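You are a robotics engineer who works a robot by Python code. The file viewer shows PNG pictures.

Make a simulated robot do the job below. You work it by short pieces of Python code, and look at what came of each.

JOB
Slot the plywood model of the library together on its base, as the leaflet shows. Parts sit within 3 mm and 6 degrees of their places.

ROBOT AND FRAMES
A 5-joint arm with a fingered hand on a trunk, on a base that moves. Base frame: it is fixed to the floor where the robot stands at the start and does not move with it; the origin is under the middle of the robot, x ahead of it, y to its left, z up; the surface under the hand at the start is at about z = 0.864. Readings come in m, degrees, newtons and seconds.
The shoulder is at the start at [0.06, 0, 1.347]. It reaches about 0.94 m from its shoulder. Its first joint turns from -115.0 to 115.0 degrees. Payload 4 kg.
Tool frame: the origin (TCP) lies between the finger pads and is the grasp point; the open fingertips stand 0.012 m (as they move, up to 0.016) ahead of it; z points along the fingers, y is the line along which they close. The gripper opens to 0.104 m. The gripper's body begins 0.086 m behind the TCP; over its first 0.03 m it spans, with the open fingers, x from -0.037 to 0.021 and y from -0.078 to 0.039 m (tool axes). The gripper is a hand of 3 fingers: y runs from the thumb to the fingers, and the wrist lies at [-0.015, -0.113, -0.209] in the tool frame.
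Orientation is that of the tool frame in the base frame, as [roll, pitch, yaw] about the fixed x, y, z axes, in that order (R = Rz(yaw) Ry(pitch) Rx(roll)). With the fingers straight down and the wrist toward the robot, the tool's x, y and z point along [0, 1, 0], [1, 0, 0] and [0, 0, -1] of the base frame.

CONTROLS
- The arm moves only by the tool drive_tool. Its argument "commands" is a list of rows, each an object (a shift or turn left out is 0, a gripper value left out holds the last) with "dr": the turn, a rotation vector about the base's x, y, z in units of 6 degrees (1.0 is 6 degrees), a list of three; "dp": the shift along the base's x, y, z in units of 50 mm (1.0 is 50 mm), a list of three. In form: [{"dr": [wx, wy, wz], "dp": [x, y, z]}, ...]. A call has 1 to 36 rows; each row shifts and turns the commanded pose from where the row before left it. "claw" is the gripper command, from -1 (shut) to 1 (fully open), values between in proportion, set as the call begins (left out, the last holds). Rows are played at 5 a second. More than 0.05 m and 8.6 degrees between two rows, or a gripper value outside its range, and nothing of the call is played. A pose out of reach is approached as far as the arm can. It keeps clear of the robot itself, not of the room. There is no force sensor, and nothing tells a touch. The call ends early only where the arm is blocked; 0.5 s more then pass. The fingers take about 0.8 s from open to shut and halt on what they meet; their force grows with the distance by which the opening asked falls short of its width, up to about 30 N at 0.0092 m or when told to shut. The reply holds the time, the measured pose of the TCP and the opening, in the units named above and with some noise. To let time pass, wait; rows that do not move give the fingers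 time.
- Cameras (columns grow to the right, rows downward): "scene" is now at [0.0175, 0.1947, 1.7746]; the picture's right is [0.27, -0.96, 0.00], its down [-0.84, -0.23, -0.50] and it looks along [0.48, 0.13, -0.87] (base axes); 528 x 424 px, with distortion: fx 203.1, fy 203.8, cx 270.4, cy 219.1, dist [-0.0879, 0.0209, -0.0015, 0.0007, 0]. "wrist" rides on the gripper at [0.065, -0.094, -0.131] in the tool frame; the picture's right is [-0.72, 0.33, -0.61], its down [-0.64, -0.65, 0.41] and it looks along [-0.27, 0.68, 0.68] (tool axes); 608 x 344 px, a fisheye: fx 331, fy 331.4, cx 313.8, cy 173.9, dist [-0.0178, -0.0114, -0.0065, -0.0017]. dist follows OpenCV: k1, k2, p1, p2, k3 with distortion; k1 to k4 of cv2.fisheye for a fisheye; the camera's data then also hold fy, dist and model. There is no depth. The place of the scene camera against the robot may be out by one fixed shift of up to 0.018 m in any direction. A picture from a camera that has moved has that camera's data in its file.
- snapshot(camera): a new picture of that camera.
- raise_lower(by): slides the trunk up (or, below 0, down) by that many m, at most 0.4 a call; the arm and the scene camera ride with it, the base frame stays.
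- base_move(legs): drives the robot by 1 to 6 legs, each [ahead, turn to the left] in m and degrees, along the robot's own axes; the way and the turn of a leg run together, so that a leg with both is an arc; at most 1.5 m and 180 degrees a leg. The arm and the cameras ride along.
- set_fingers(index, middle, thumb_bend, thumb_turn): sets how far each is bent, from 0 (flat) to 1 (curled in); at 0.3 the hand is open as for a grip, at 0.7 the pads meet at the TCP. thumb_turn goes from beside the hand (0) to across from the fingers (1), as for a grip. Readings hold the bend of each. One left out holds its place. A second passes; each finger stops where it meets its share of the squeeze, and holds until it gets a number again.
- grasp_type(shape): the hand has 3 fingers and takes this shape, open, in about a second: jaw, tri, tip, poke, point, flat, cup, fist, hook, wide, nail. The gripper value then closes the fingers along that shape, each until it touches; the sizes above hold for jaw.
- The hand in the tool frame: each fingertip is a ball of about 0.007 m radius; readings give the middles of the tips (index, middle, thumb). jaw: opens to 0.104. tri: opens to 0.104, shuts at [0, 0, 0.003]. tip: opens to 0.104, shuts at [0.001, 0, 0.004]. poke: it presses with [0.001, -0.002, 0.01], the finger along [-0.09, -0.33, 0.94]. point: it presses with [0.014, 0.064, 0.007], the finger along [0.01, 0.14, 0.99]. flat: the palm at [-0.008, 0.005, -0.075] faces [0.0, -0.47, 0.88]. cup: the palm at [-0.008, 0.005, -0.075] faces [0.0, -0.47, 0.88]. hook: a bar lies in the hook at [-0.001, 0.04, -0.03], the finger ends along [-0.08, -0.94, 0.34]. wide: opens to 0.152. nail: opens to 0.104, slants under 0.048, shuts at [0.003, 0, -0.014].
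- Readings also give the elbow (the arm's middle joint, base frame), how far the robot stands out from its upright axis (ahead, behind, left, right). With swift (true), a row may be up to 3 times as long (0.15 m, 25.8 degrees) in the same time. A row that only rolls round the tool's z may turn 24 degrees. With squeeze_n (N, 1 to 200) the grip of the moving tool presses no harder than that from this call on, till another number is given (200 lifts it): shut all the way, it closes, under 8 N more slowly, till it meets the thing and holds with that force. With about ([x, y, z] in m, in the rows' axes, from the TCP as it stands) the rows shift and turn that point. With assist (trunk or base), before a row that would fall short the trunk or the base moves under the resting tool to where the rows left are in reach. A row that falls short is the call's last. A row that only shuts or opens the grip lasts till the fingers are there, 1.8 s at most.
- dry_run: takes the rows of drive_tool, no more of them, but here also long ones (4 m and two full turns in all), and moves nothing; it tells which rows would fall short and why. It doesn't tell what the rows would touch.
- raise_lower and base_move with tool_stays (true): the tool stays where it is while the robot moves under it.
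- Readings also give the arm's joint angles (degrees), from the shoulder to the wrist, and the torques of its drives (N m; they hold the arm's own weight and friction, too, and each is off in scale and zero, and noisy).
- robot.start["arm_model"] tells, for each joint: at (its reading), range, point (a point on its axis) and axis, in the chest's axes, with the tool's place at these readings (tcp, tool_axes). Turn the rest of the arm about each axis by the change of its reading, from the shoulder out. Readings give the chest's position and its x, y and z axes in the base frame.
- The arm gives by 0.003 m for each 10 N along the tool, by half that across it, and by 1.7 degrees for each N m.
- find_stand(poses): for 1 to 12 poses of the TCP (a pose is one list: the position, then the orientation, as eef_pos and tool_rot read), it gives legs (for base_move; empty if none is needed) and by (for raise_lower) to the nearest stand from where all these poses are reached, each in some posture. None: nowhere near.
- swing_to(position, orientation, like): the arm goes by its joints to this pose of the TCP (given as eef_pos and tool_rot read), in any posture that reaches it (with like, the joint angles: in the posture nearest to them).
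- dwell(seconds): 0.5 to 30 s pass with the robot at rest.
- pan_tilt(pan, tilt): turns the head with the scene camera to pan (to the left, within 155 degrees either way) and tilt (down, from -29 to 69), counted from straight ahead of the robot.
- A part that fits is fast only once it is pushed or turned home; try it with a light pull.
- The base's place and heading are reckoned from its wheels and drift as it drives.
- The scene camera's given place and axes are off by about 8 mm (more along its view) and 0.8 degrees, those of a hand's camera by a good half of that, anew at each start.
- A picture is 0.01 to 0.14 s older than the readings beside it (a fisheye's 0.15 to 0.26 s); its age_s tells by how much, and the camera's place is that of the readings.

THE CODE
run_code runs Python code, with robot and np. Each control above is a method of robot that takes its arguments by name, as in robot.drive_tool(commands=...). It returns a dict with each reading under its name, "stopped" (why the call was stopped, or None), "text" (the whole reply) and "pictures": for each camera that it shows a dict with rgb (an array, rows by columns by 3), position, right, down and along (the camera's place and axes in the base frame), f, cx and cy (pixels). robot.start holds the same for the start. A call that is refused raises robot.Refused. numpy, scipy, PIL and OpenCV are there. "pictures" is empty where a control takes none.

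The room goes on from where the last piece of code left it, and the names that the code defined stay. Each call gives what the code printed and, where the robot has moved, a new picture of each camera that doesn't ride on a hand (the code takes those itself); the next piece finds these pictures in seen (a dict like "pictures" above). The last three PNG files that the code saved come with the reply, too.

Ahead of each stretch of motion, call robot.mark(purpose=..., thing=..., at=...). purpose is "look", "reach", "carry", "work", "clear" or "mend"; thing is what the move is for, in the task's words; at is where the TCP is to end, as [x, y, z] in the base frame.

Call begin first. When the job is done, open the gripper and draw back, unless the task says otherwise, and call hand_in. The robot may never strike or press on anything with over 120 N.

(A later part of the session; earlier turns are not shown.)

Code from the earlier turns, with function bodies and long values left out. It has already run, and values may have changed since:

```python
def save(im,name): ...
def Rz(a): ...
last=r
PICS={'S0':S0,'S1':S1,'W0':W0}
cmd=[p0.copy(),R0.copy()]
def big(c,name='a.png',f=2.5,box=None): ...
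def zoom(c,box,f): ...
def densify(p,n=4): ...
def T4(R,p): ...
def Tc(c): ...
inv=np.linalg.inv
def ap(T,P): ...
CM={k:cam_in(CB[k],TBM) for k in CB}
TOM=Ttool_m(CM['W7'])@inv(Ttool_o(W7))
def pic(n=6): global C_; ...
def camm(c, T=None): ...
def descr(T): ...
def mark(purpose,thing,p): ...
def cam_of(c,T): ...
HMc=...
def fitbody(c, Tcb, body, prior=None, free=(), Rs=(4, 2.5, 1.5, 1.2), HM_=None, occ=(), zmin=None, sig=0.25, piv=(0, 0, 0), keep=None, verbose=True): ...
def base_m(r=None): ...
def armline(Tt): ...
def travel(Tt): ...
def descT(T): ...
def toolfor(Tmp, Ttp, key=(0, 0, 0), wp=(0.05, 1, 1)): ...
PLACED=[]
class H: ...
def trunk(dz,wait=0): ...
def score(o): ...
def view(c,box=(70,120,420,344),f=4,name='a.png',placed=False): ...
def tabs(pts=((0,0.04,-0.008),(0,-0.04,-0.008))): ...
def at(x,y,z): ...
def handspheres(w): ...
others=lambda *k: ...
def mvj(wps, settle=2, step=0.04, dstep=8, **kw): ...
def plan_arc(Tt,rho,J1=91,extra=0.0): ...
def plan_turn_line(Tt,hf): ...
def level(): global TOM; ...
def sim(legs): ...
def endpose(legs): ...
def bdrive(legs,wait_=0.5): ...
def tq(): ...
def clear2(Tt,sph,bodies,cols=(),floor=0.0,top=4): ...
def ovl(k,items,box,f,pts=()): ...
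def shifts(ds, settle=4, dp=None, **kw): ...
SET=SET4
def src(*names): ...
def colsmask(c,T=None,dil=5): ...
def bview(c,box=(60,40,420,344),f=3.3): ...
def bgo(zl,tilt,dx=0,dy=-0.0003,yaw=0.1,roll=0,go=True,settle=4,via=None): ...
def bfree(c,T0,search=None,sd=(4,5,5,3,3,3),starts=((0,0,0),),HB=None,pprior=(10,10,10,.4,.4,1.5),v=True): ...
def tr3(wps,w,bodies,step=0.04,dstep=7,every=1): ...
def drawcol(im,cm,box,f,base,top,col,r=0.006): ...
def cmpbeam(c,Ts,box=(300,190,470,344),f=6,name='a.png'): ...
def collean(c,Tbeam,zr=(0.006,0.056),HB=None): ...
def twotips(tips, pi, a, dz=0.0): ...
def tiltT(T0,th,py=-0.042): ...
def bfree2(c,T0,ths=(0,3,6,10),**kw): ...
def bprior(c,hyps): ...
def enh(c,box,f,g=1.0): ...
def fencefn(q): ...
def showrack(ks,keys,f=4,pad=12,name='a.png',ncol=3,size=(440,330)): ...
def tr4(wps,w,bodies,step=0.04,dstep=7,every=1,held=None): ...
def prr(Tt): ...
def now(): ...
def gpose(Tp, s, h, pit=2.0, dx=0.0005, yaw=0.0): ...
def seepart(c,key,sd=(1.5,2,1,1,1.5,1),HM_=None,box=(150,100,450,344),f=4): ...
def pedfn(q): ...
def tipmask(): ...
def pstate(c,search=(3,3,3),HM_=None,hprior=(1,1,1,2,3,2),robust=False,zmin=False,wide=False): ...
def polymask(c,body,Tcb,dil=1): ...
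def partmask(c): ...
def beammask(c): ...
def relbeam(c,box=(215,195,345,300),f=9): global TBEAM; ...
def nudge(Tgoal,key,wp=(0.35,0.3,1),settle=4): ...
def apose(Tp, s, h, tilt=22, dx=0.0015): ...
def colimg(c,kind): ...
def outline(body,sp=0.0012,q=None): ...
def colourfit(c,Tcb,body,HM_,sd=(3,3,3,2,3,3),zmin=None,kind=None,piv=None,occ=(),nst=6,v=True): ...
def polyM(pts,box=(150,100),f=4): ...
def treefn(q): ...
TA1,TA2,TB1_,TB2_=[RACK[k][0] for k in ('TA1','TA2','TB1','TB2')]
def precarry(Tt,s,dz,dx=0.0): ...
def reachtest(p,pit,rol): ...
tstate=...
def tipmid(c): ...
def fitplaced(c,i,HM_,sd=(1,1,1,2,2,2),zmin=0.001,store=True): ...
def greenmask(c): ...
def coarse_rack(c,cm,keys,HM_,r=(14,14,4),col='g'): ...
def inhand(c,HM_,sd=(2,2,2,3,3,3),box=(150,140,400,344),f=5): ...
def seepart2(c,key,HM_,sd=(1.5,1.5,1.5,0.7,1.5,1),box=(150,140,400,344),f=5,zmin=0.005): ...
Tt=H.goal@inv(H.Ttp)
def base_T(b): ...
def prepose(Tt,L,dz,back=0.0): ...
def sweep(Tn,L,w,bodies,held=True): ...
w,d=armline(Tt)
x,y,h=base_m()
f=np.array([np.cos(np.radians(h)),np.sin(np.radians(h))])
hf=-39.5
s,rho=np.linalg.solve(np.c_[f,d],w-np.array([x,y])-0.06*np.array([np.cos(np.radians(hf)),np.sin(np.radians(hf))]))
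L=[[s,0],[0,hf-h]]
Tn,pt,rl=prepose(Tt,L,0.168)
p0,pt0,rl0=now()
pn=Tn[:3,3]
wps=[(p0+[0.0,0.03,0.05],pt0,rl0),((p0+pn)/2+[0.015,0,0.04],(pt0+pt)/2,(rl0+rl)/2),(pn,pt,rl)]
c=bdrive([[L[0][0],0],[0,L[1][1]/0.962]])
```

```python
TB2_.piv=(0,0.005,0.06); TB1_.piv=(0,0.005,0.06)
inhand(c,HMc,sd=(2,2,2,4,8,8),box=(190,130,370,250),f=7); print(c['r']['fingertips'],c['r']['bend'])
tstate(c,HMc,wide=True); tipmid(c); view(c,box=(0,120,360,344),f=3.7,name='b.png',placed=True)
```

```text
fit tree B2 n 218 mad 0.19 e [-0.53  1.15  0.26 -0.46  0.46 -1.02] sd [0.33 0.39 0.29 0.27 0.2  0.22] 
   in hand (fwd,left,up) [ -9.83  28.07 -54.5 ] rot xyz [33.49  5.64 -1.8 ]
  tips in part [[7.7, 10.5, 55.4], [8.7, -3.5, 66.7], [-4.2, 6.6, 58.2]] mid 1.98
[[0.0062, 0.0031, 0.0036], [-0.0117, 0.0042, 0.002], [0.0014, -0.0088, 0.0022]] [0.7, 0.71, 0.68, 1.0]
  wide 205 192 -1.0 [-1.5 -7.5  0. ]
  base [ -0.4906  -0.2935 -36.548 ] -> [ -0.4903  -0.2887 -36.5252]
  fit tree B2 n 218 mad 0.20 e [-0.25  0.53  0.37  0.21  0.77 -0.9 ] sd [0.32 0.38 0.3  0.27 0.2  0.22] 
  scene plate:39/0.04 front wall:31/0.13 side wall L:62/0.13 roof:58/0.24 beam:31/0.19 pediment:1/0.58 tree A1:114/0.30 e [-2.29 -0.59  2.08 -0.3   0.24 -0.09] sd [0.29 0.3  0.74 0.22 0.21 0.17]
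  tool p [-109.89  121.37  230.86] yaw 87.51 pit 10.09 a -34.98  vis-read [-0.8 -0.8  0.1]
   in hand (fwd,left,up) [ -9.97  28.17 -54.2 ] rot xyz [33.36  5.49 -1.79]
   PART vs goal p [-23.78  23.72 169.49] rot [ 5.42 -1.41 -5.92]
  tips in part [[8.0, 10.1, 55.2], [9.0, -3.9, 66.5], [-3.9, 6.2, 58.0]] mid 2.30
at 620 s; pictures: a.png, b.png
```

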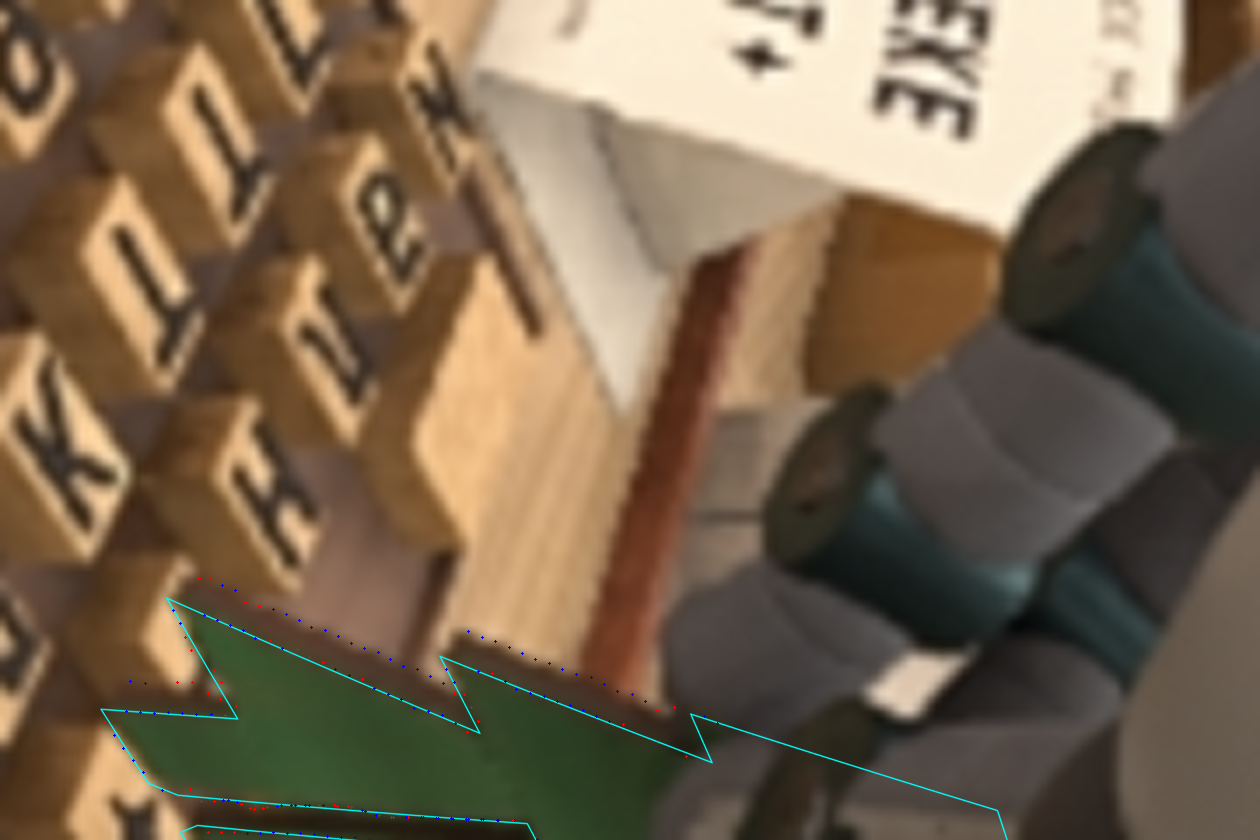

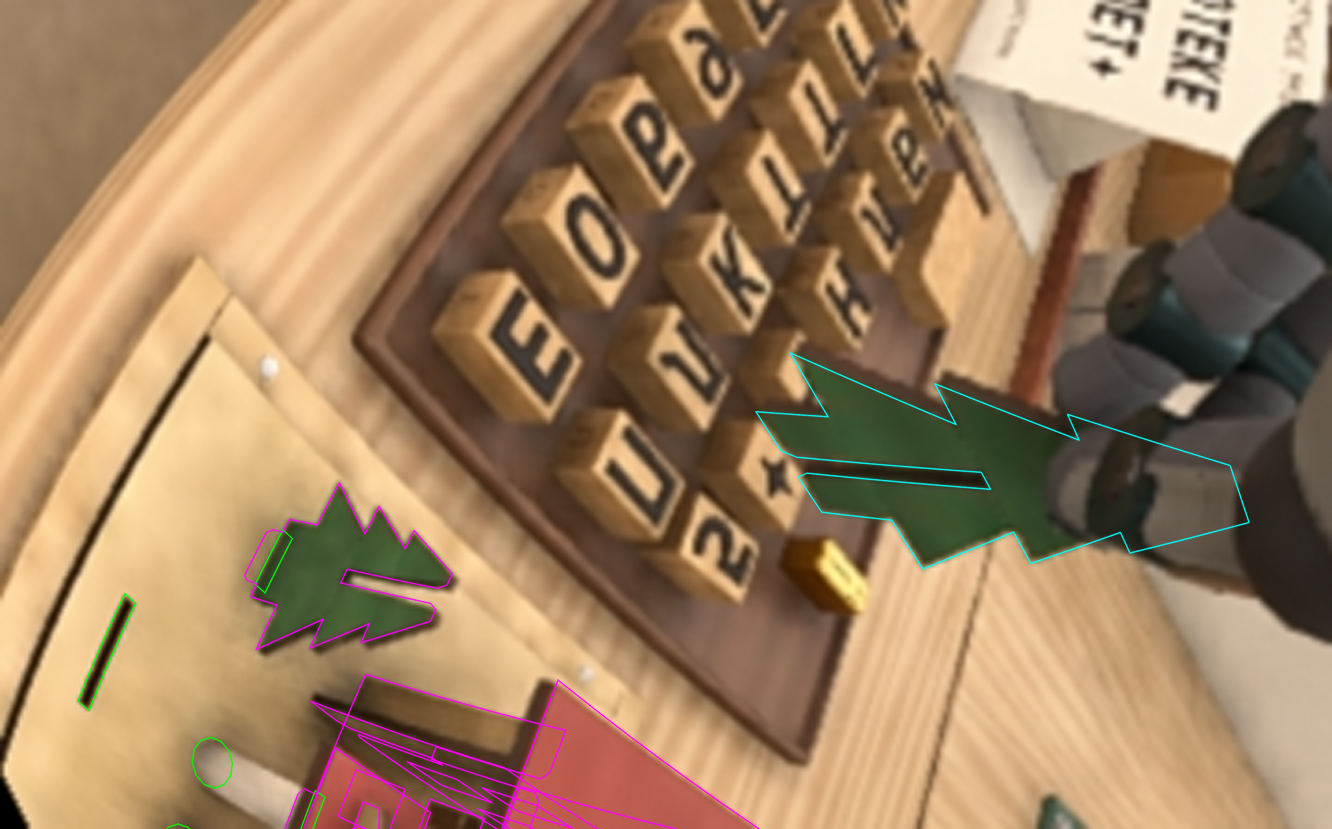

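```python
save(np.vstack([zoom(PICS[k],(190,200,370,290),5) for k in ('W299','W300','W301')]),'a.png')
for k in ('W298','W299','W300','W301'): print(k,PICS[k]['r']['fingertips'],PICS[k]['r']['bend'])
level(); Tt=H.goal@inv(H.Ttp); print(descr(Tt)); s=travel(Tt); print(base_m())
for wp in ((0.3,0.3,1),(1,1,1),(1,1,0.1)):
    T_,e=toolfor(at(0,0,0.08)@H.goal,H.Ttp,(0,0,0),wp); print(descr(T_),e.round(2))
```

```text
W298 [[0.0027, 0.0037, 0.0036], [-0.0105, 0.0043, 0.0016], [-0.0005, -0.0084, 0.002]] [0.7, 0.71, 0.68, 1.0]
W299 [[0.006, 0.0033, 0.0043], [-0.0105, 0.0051, 0.0022], [-0.0005, -0.0084, 0.002]] [0.7, 0.71, 0.68, 1.0]
W300 [[0.0062, 0.0031, 0.0036], [-0.0109, 0.0048, 0.003], [-0.0001, -0.009, 0.0018]] [0.7, 0.71, 0.68, 1.0]
W301 [[0.0062, 0.0031, 0.0036], [-0.0117, 0.0042, 0.002], [0.0014, -0.0088, 0.0022]] [0.7, 0.71, 0.68, 1.0]
p [-84.81 102.71  61.35] yaw 93.25 pit 4.67 a -33.52
travel 0.0750 wrist radial 0.394 azimuth 59.26
(np.float64(-0.4902942013996246), np.float64(-0.28931473303800437), np.float64(-36.43939460926851))
p [-90.56 107.8  139.84] yaw 92.79 pit -0.31 a -38.77 [-5.51  4.69 -0.66]
p [-87.64 105.79 140.67] yaw 89.46 pit 2.24 a -36.52 [-3.05  2.36 -3.96]
p [-84.2  103.61 141.34] yaw 85.61 pit 4.63 a -33.58 [-0.06  0.04 -7.64]
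at 620 s; pictures: a.png
```

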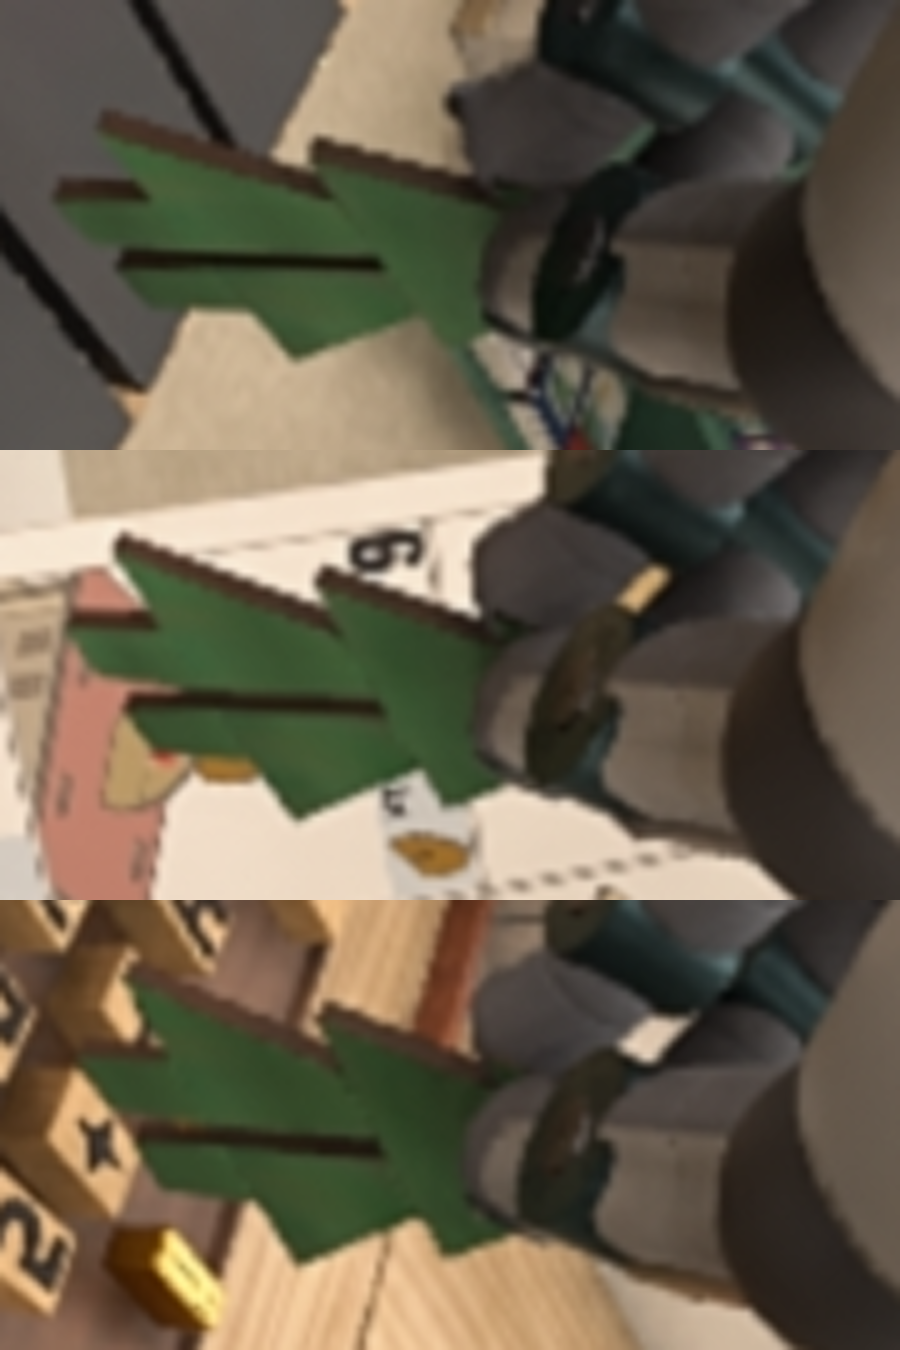

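```python
w,d=armline(Tt); x,y,h=base_m(); dh=5.0
def arcfor(Tt,dh):
    w,d=armline(Tt); x,y,h=base_m(); f=lambda a:np.array([np.cos(np.radians(a)),np.sin(np.radians(a))])
    ch,rho=np.linalg.solve(np.c_[f(h+dh/2),d],w-np.array([x,y])-0.06*f(h+dh)); print('chord %.4f rho %.3f J1 %.1f'%(ch,rho,np.degrees(np.arctan2(d[1],d[0]))-h-dh)); return [[ch,dh]]
L=arcfor(Tt,dh); sim(L); sweep(TOM@T4(cmd[1],cmd[0]),L,0.0,others())
c=bdrive([[L[0][0],dh/0.962]]); inhand(c,HMc,sd=(1,1,1,2,4,4),box=(190,180,370,300),f=7); print(c['r']['fingertips'])
tstate(c,HMc,wide=True); tipmid(c); view(c,box=(0,120,360,344),f=3.7,name='b.png',placed=True)
level(); T_,e=toolfor(at(0,0,0.08)@H.goal,H.Ttp,(0,0,0),(1,1,0.3)); print(descr(T_),e.round(2))
```

```text
chord 0.0745 rho 0.385 J1 90.7
  end -0.429 -0.331 -31.4 leg distance min 0.395 end 0.395 xmin -0.489
  sweep (85.0, 'roof', 'part') leaflet 0.325
W302 t 622.6   base [ -0.4903  -0.2893 -36.4394] -> [ -0.43    -0.3302 -31.3963]
  fit tree B2 n 190 mad 0.20 e [ 0.19 -0.37  0.17  0.72  0.75 -1.03] sd [0.38 0.47 0.35 0.28 0.21 0.26] 
   in hand (fwd,left,up) [-10.36  28.99 -54.18] rot xyz [34.19  5.86 -1.03]
  tips in part [[8.1, 11.4, 54.2], [8.7, -4.0, 65.5], [-4.1, 6.4, 58.4]] mid 2.19
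[[0.0081, 0.0032, 0.0041], [-0.011, 0.0041, 0.0035], [0.0014, -0.0088, 0.0022]]
  wide 211 253 -1.0 [-1.5 -1.5  0. ]
  base [ -0.43    -0.3302 -31.3963] -> [ -0.4301  -0.3327 -31.3178]
  fit tree B2 n 191 mad 0.20 e [-0.05 -0.05  0.19  0.45  0.5  -1.14] sd [0.38 0.47 0.35 0.28 0.21 0.26] 
  scene plate:33/0.05 front wall:39/0.14 side wall L:58/0.14 roof:94/0.19 beam:78/0.07 pediment:28/0.36 tree A1:116/0.27 e [-2.42 -1.23  2.35 -0.5   0.22 -0.07] sd [0.22 0.29 0.59 0.21 0.14 0.14]
  tool p [-86.38 111.77 230.85] yaw 92.66 pit 10.17 a -35.04  vis-read [-0.6 -0.9  0.3]
   in hand (fwd,left,up) [-10.22  28.89 -54.47] rot xyz [34.24  5.94 -1.08]
   PART vs goal p [ -0.71  14.76 168.82] rot [ 4.91 -0.41 -0.17]
  tips in part [[7.9, 11.7, 54.3], [8.5, -3.7, 65.6], [-4.3, 6.6, 58.5]] mid 1.95
p [-85.24 102.16 141.96] yaw 93.57 pit 5.32 a -34.34 [ 0.06 -0.04  0.83]
at 623 s; pictures: scene, a.png, b.png
```

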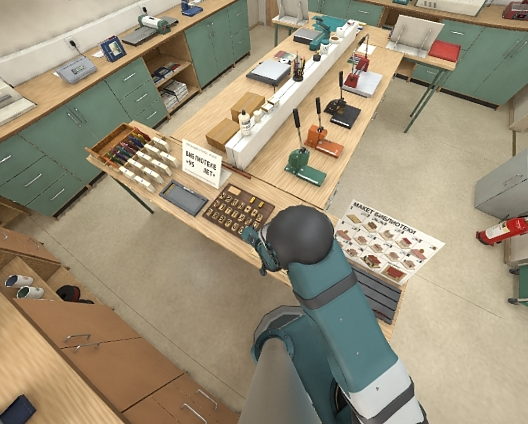

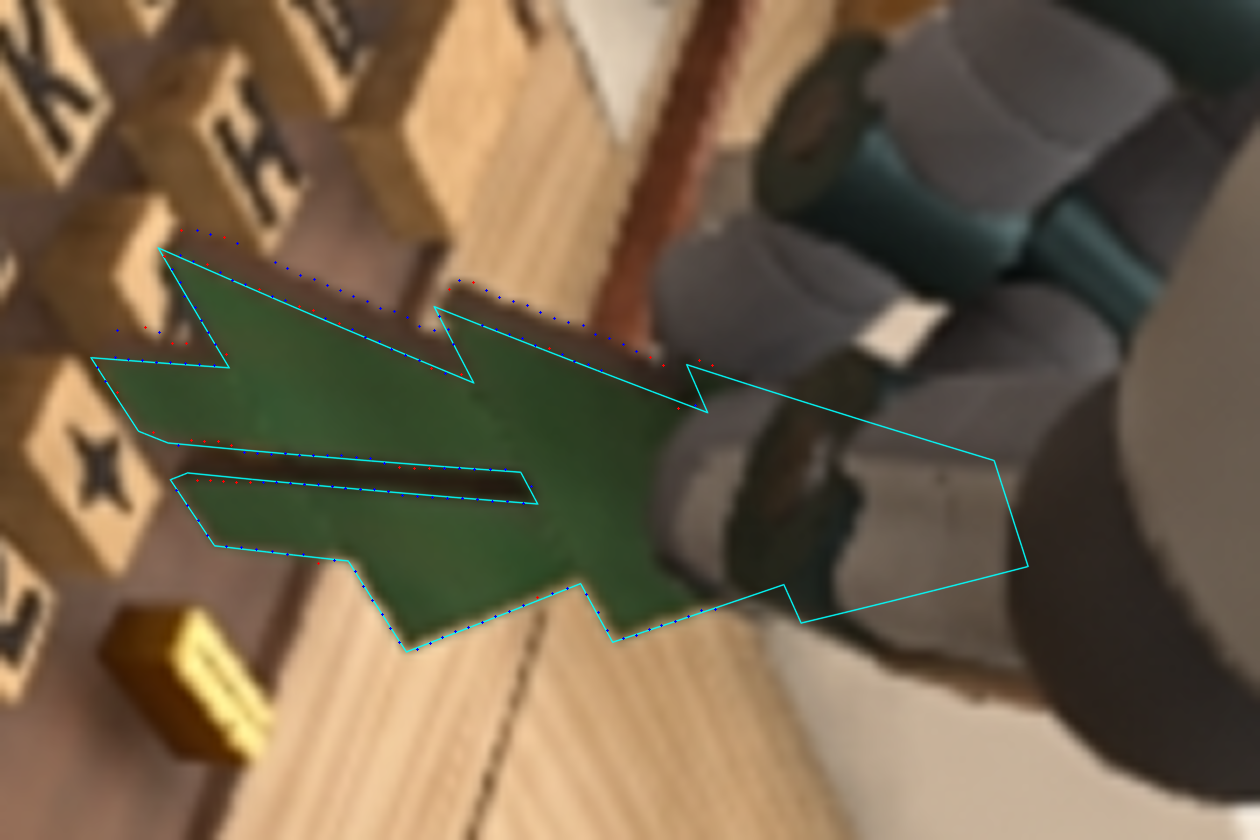

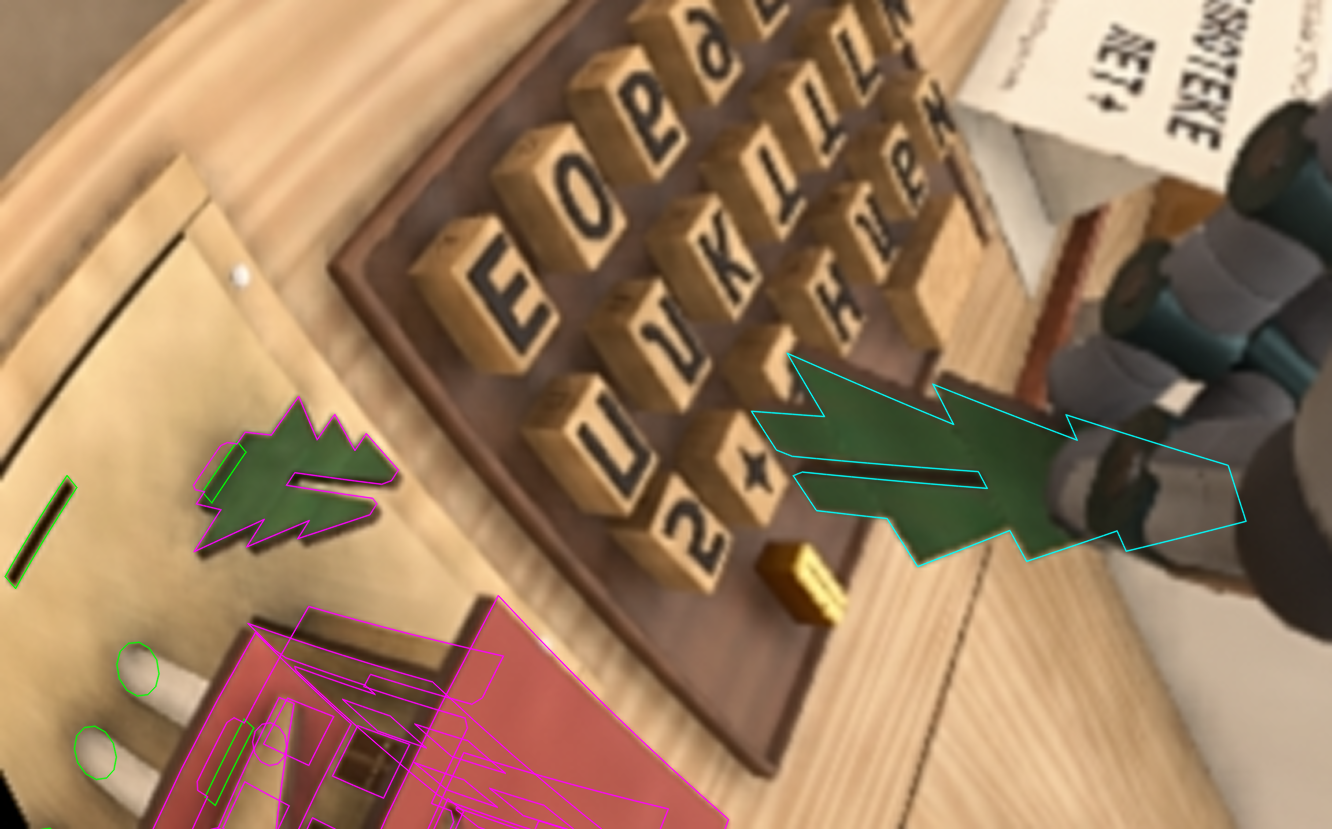

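```python
pt,rl=prr(T_); wps=[(T_[:3,3]+[0,0.002,0.025],pt,rl,0.035),(T_[:3,3],pt,rl,0.015)]
rows=tr4(wps,0.0,others(),held=H.body)
mark('carry','tree B',T_[:3,3]); c=mvj(wps,settle=4,dstep=7)
tstate(c,HMc,sd=(1,1,1,2,3,3)); tipmid(c); BP=((0,0,0),(0,0,0.036),(0,0,0.074)); tabs(BP); print(c['r']['fingertips']); view(c,box=(100,160,340,320),f=5.5,name='b.png',placed=True)
```

```text
0 p [-85.81 107.96 198.9 ] yaw 93.14 pit 7.50 a -34.58 wd 0.448 [(107.0, 'roof', 'thumb')] [(52.9, 'roof', 'part')]
1 p [-85.24 104.16 166.96] yaw 93.68 pit 5.32 a -34.34 wd 0.464 [(76.9, 'roof', 'thumb')] [(23.7, 'roof', 'part')]
2 p [-85.24 103.16 154.46] yaw 93.63 pit 5.32 a -34.34 wd 0.470 [(65.6, 'roof', 'thumb')] [(16.1, 'roof', 'part')]
3 p [-85.24 102.16 141.96] yaw 93.57 pit 5.32 a -34.34 wd 0.477 [(54.7, 'roof', 'thumb')] [(5.3, 'tree A1', 'part')]
every row is in reach
W303 t 624.2   open 0.0002 J [-90.5, 71.7, 106.5, -51.3, -44.6]
  fit tree B2 n 182 mad 0.29 e [-0.17  0.23  0.42  0.38  0.56 -0.47] sd [0.41 0.49 0.42 0.39 0.31 0.36] 
  scene plate:59/0.05 front wall:61/0.18 side wall L:77/0.17 roof:96/0.25 beam:86/0.07 pediment:27/0.77 tree A1:197/0.19 e [-2.01 -1.27  1.98 -0.7   0.2   0.06] sd [0.15 0.2  0.29 0.14 0.1  0.11]
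  tool p [-84.44 101.19 142.38] yaw 93.59 pit 5.94 a -34.63 vis-aim [ 0.79 -0.97  0.42] [ 0.64 -0.25 -0.01] vis-read [-0.4 -0.4 -0. ]
   in hand (fwd,left,up) [-10.75  29.2  -53.81] rot xyz [34.67  6.1  -0.74]
   PART vs goal p [ 0.47 -0.88 80.73] rot [0.42 0.22 1.12]
  tips in part [[7.8, 10.6, 54.2], [8.8, -3.9, 65.4], [-3.9, 6.5, 58.2]] mid 2.19
   keys [[0.47, -0.88, 80.73], [0.61, -1.15, 80.73], [0.76, -1.42, 80.72]]
[[0.0072, 0.0027, 0.0043], [-0.011, 0.0041, 0.0035], [0.0014, -0.0088, 0.0022]]
at 624 s; pictures: scene, b.png
```

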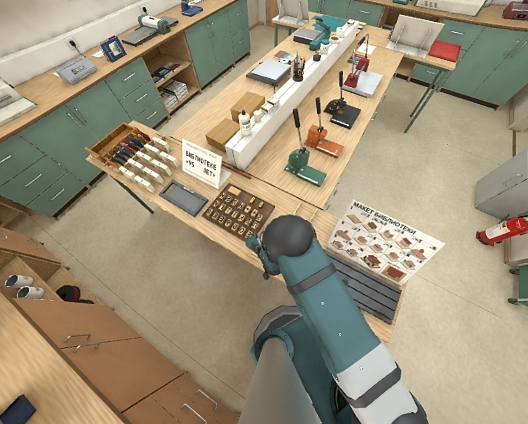

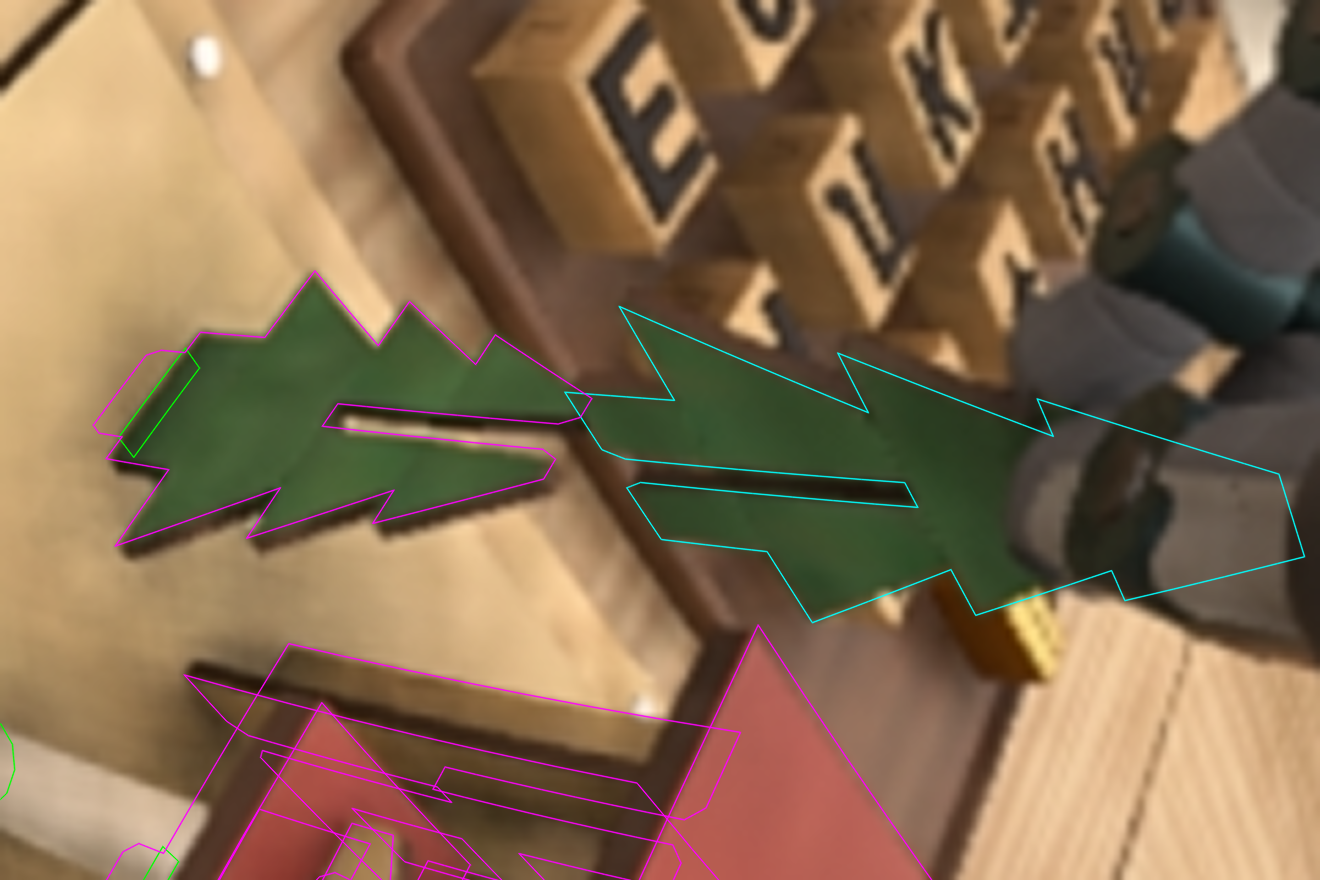

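```python
H.goal=at(-0.07795,0.0981,0)@T4(Rz(90),[0,0,0])
c=shifts([(-0.35,0.9,-2.0)]); tstate(c,HMc,sd=(1,1,1,2,3,3)); tipmid(c); e=tabs(BP)
if np.abs(e[:2,:2]).max()<0.9:
    t0=tq(); mark('carry','tree B',now()[0]+[0,0,-(e[0,2]-19)*1e-3]); c=trunk(-(e[0,2]-43),0.5); print((tq()-t0).round(2))
    big(c,'a.png',6,(130,180,340,300))
```

```text
W304 t 625.3  tq [-0.32, -18.24, -1.51, -0.95, 0.07]
  fit tree B2 n 179 mad 0.21 e [-0.08  0.22  0.08  0.12  0.35 -0.6 ] sd [0.42 0.52 0.43 0.4  0.3  0.37] 
  scene plate:60/0.05 front wall:59/0.21 side wall L:77/0.17 roof:95/0.25 beam:79/0.08 pediment:23/0.65 tree A1:198/0.20 e [-1.51 -0.29  0.8  -0.73  0.23 -0.08] sd [0.14 0.19 0.29 0.13 0.11 0.11]
  tool p [-85.13 102.89 140.65] yaw 93.70 pit 6.03 a -34.56 vis-aim [-0.34  0.8   0.27] [0.08 0.07 0.04] vis-read [-0.2  0.4  0.2]
   in hand (fwd,left,up) [-10.65  29.19 -53.81] rot xyz [34.52  5.88 -0.84]
   PART vs goal p [-0.44  1.02 78.99] rot [0.74 0.14 1.19]
  tips in part [[7.9, 10.4, 54.2], [9.0, -4.1, 65.3], [-3.8, 6.3, 58.2]] mid 2.32
   keys [[-0.44, 1.02, 78.99], [-0.35, 0.56, 78.99], [-0.25, 0.07, 78.99]]
at 625 s; pictures: scene
```

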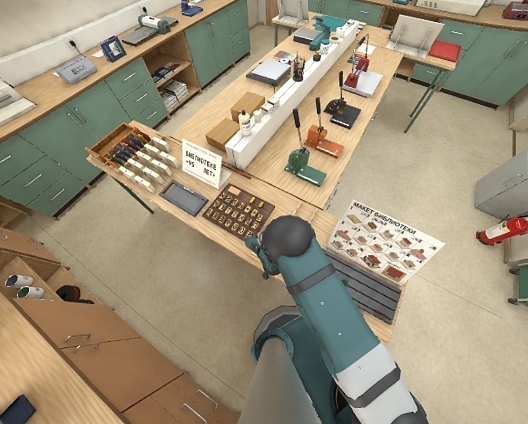

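```python
t0=tq(); mark('carry','tree B',now()[0]+[0,0,-(e[0,2]-19)*1e-3]); c=trunk(-(e[0,2]-42),0.5); print((tq()-t0).round(2))
def bstate(c,HM_=None,iA=None):
    # held tree B over tree A: each hides part of the other
    HM_=HMc if HM_ is None else HM_; level(); return pstate(c,search=(2,2,2),HM_=HM_,hprior=(0.7,0.7,0.7,1.5,2,2))
bstate(c); tipmid(c); e=tabs(BP); view(c,box=(130,180,340,300),f=6.3,name='b.png',placed=True); big(c,'a.png',6,(130,180,340,300))
```

```text
W305 t 626.9   trunk -36.992700434884426 read -38.6 dJ [ 0.  -0.2  0.2  0.1  0. ] tq [-0.35, -18.13, -1.36, -0.94, 0.07]
[-0.03  0.11  0.15  0.01  0.  ]
  fit tree B2 n 131 mad 0.17 e [-0.2   0.33 -0.04 -0.11 -0.15 -0.27] sd [0.33 0.39 0.37 0.44 0.32 0.34] 
  scene plate:67/0.05 front wall:65/0.14 side wall L:95/0.19 roof:81/0.25 beam:48/0.16 pediment:5/0.97 tree A1:173/0.35 e [-1.47 -0.91  0.86 -0.41  0.36  0.08] sd [0.15 0.19 0.27 0.14 0.12 0.11]
  tool p [-85.1  103.96 103.44] yaw 93.64 pit 5.80 a -34.56 vis-aim [ 0.03  1.07 -0.22] [-0.23 -0.02 -0.07] vis-read [2.  0.3 0.3]
   in hand (fwd,left,up) [-10.71  29.39 -53.7 ] rot xyz [34.4   5.82 -1.15]
   PART vs goal p [-0.61  1.77 41.77] rot [0.65 0.03 0.85]
  tips in part [[8.1, 10.2, 54.3], [9.2, -4.3, 65.3], [-3.6, 6.0, 58.2]] mid 2.52
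   keys [[-0.61, 1.77, 41.77], [-0.59, 1.36, 41.77], [-0.57, 0.92, 41.77]]
at 627 s; pictures: scene, b.png, a.png
```

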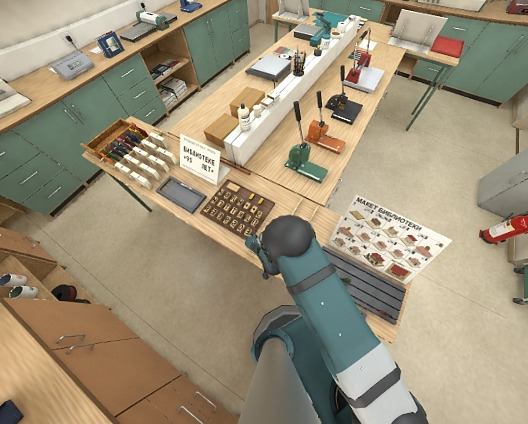

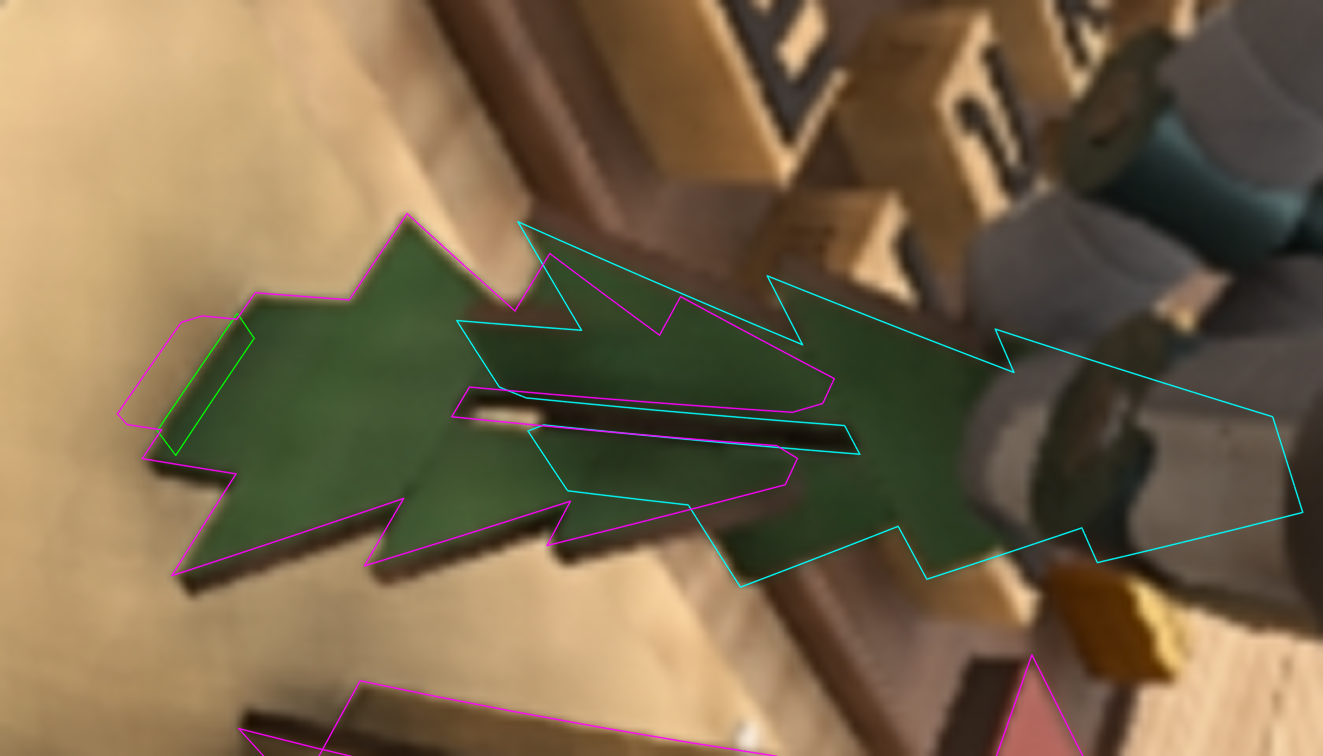

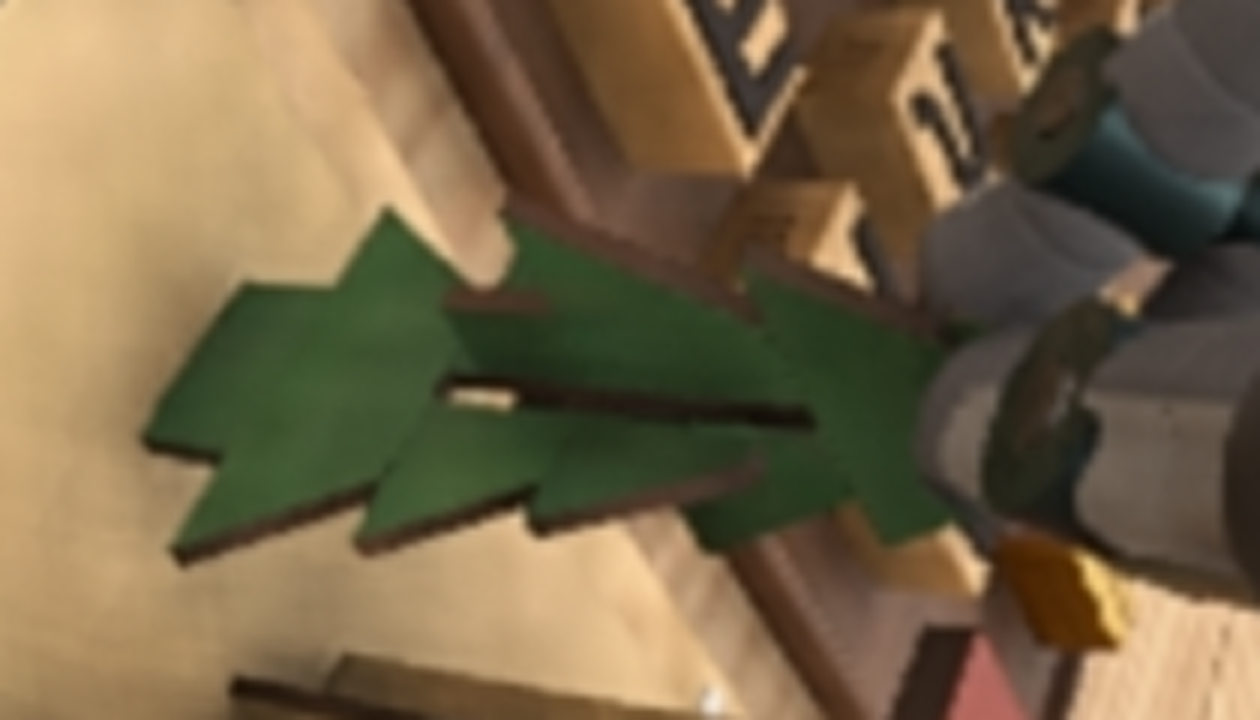

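```python
c=shifts([(0.25,-1.1,-0.5)]); bstate(c); tipmid(c); e=tabs(BP)
if abs(e[1,1])<0.8 and abs(e[0,0])<0.9:
    t0=tq(); c=trunk(-(e[0,2]-31),0.5); print((tq()-t0).round(2)); bstate(c); tipmid(c); e=tabs(BP)
view(c,box=(130,180,340,300),f=6.3,name='b.png',placed=True); big(c,'a.png',6,(130,180,340,300))
```

```text
W306 t 628.0  tq [-0.3, -18.25, -1.48, -0.95, 0.07]
  fit tree B2 n 141 mad 0.18 e [ 0.01  0.15  0.05 -0.21  0.06 -0.08] sd [0.33 0.38 0.34 0.4  0.3  0.31] 
  scene plate:63/0.05 front wall:59/0.11 side wall L:97/0.20 roof:82/0.20 beam:58/0.17 pediment:6/1.11 tree A1:163/0.85 e [-1.31 -0.78  0.64 -0.47  0.22 -0.07] sd [0.15 0.19 0.28 0.14 0.11 0.11]
  tool p [-84.53 103.18 103.27] yaw 93.64 pit 5.86 a -34.59 vis-aim [0.32 0.32 0.34] [ 0.06 -0.02  0.08] vis-read [-1.2  0.8 -1.1]
   in hand (fwd,left,up) [-10.77  29.29 -53.68] rot xyz [34.19  5.91 -1.19]
   PART vs goal p [ 0.06  0.99 41.68] rot [ 0.66 -0.21  0.77]
  tips in part [[8.1, 10.0, 54.2], [9.2, -4.5, 65.2], [-3.6, 5.8, 58.2]] mid 2.51
   keys [[0.06, 0.99, 41.68], [-0.07, 0.58, 41.67], [-0.2, 0.14, 41.67]]
W307 t 629.4   trunk -10.67600264857088 read -9.8 dJ [ 0.1  0.3 -0.2 -0.1 -0.1] tq [-0.32, -18.31, -1.47, -0.95, 0.07]
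[-0.02 -0.06  0.01  0.    0.  ]
  fit tree B2 n 106 mad 0.36 e [-0.02 -0.19  0.83 -0.81 -0.3  -2.44] sd [0.41 0.45 0.51 0.61 0.46 0.48] 
  scene plate:65/0.06 front wall:64/0.24 side wall L:101/0.15 roof:79/0.29 beam:49/0.19 pediment:6/0.77 tree A1:119/0.75 e [-1.05 -0.73  0.9  -0.71  0.21  0.04] sd [0.14 0.19 0.26 0.13 0.11 0.11]
  tool p [-84.42 102.44  92.55] yaw 93.68 pit 6.00 a -34.51 vis-aim [ 0.12 -0.74 -0.04] [0.14 0.09 0.05] vis-read [ 0.8 -0.4  0.1]
   in hand (fwd,left,up) [-10.67  27.92 -53.52] rot xyz [33.25  6.35 -3.6 ]
   PART vs goal p [ 1.11  0.47 31.85] rot [ 1.1  -0.9  -1.62]
  tips in part [[6.7, 11.5, 54.0], [9.6, -4.0, 64.2], [-3.7, 4.3, 59.1]] mid 2.25
   keys [[1.11, 0.47, 31.85], [0.53, -0.21, 31.84], [-0.08, -0.93, 31.82]]
at 629 s; pictures: scene, b.png, a.png
```

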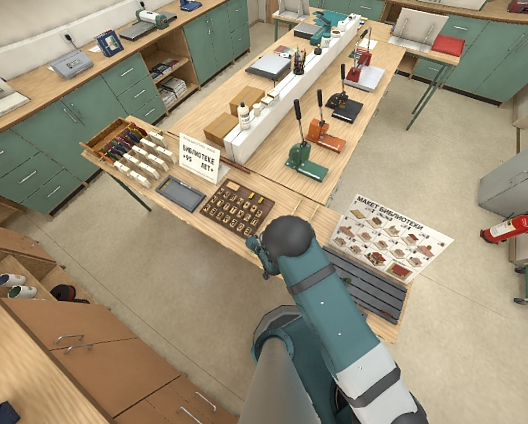

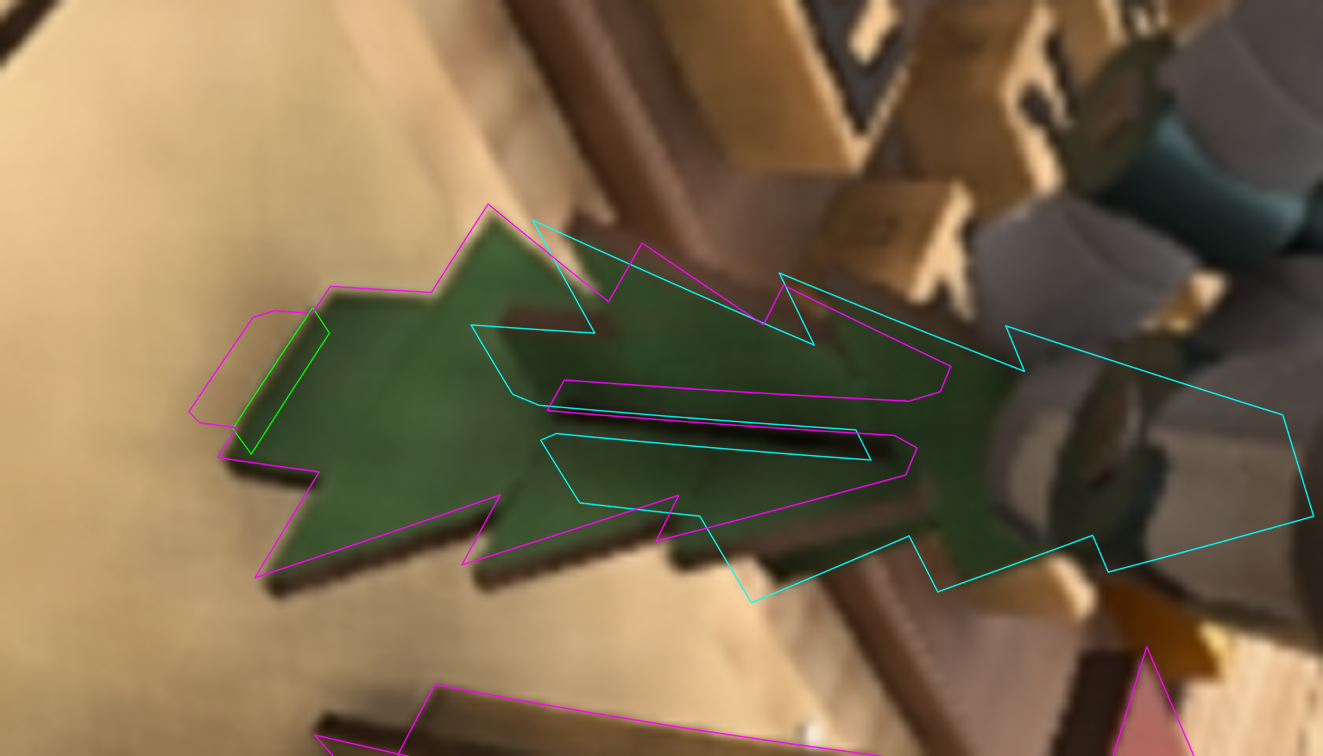

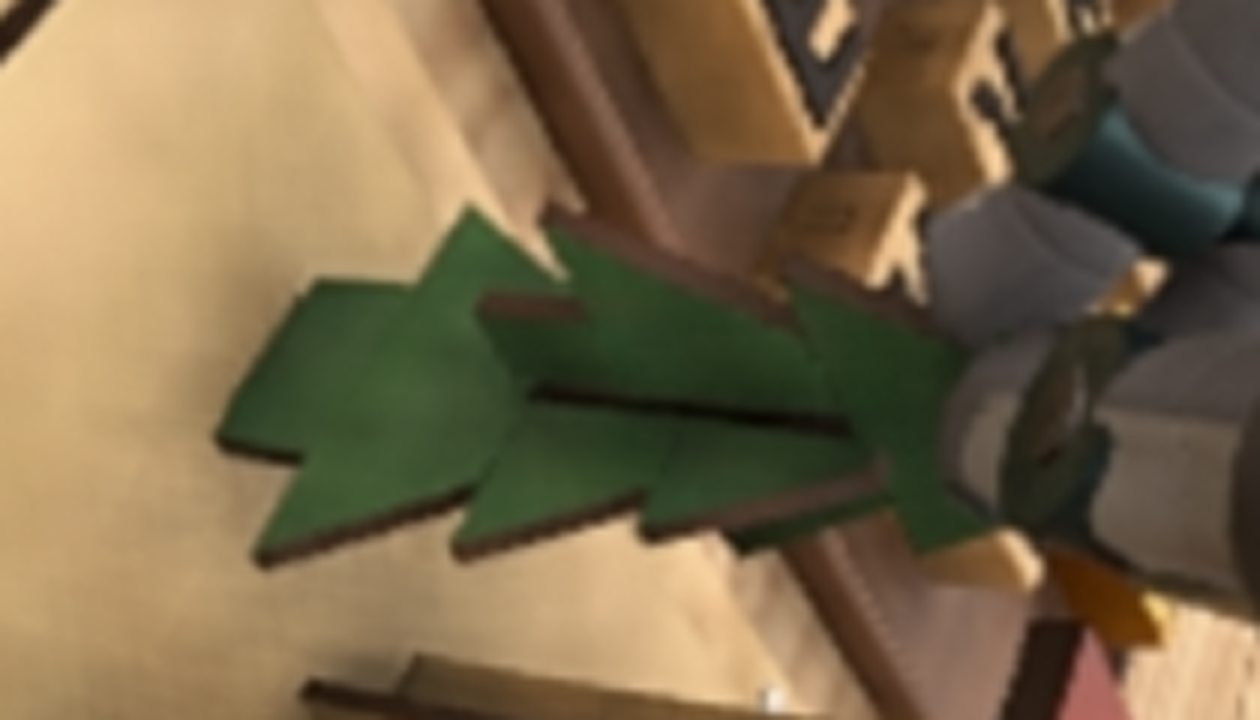

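```python
for k in ('W305','W306','W307'): print(k,PICS[k]['r']['fingertips'],PICS[k]['r']['bend'],PICS[k]['r']['joint torques'])
c=pic()
save(np.vstack([zoom(PICS[k],(150,200,330,285),7) for k in ('W305','W306',c['name'])]),'a.png')
iA=[i for i,(b_,T_) in enumerate(PLACED) if b_ is TA1][0]
def fitAB(c,iA,TB,cm=None,HM_=None,sdA=(0.3,0.3,0.3,1,2,1.5),sdB=(2,2,3,3,3,4),Rs=(3,2,1.5,1.2),v=True):
    HM_=HMc if HM_ is None else HM_; T=Tc(cm or CM[c['name']]); A,TA=PLACED[iA]; B=H.body if H.body is not None else TBcur
    rest=[x for j,x in enumerate(PLACED) if j!=iA and x[0] is not B]
    for R in Rs:
        Tb,oB,_=fitbody(c,inv(TB)@T,B,prior=sdB,Rs=(R,),HM_=HM_,occ=[(A,inv(TA)@TB)]+[(b_,inv(T_)@TB) for b_,T_ in rest],piv=(0,0,0.036),zmin=0.001-TB[2,3],verbose=v and R==Rs[-1]); TB=T@inv(Tb)
        Ta,oA,_=fitbody(c,inv(TA)@T,A,prior=sdA,Rs=(R,),HM_=HM_,occ=[(B,inv(TB)@TA)]+[(b_,inv(T_)@TA) for b_,T_ in rest],zmin=0.001,piv=(0,0,-0.003),verbose=v and R==Rs[-1]); TA=T@inv(Ta)
    return TA,TB,oA,oB
CM[c['name']]=cam_of(c,Tc(CM['W307']))
res=[]
for dz in (2,3.5,5):
    for yw in (-3,0,3):
        TA,TB,oA,oB=fitAB(c,iA,at(0,0.0005,0.031+dz*1e-3)@H.goal@T4(Rz(yw),[0,0,0]),v=False); res.append((score(oB),np.median(np.abs(oB['r'])),TA,TB,oA,oB))
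res.sort(key=lambda x:-x[0])
for x in res[:5]: print('%.1f %.2f'%x[:2],'A',descT(x[2]),'B',descT(T4(x[3][:3,:3]@H.goal[:3,:3].T,x[3][:3,3]-H.goal[:3,3])))
TA,TB,oA,oB=res[0][2:]; T=Tc(CM[c['name']]); save(ovl(c['name'],[(TA1,inv(TA)@T,(255,0,255)),(H.body,inv(TB)@T,(0,255,255))],(150,190,330,295),7.5,[oA,oB]),'b.png')
```

```text
W305 [[0.0072, 0.0027, 0.0043], [-0.011, 0.0041, 0.0035], [0.0014, -0.0088, 0.0022]] [0.7, 0.71, 0.68, 1.0] [-0.35, -18.13, -1.31, -1.36, -0.06, -0.94, 0.07]
W306 [[0.0072, 0.0027, 0.0043], [-0.011, 0.0041, 0.0035], [0.0014, -0.0088, 0.0022]] [0.7, 0.71, 0.68, 1.0] [-0.3, -18.25, -1.16, -1.48, -0.05, -0.95, 0.07]
W307 [[0.0076, 0.0017, 0.0032], [-0.011, 0.0041, 0.0035], [-0.0009, -0.0088, 0.0017]] [0.71, 0.71, 0.67, 1.0] [-0.32, -18.31, -1.12, -1.47, -0.02, -0.95, 0.07]
54.9 0.19 A p [-77.6   98.01  -0.05] rot [ 0.07  1.77 -0.14] B p [ 1.61  1.39 33.64] rot [0.78 1.01 1.42]
54.9 0.19 A p [-77.6   98.01  -0.05] rot [ 0.06  1.78 -0.14] B p [ 1.6   1.38 33.65] rot [0.78 1.01 1.42]
54.9 0.19 A p [-77.6   98.01  -0.05] rot [ 0.06  1.78 -0.14] B p [ 1.59  1.38 33.65] rot [0.78 1.01 1.42]
45.5 0.27 A p [-77.62  97.99  -0.02] rot [ 0.02  1.79 -0.15] B p [-0.56 -0.2  34.92] rot [ 1.94 -0.49  1.76]
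39.4 0.33 A p [-77.73  97.91   0.09] rot [-0.05  1.81 -0.2 ] B p [-6.04 -2.93 38.62] rot [ 2.83 -1.47 -1.04]
at 629 s; pictures: a.png, b.png
```

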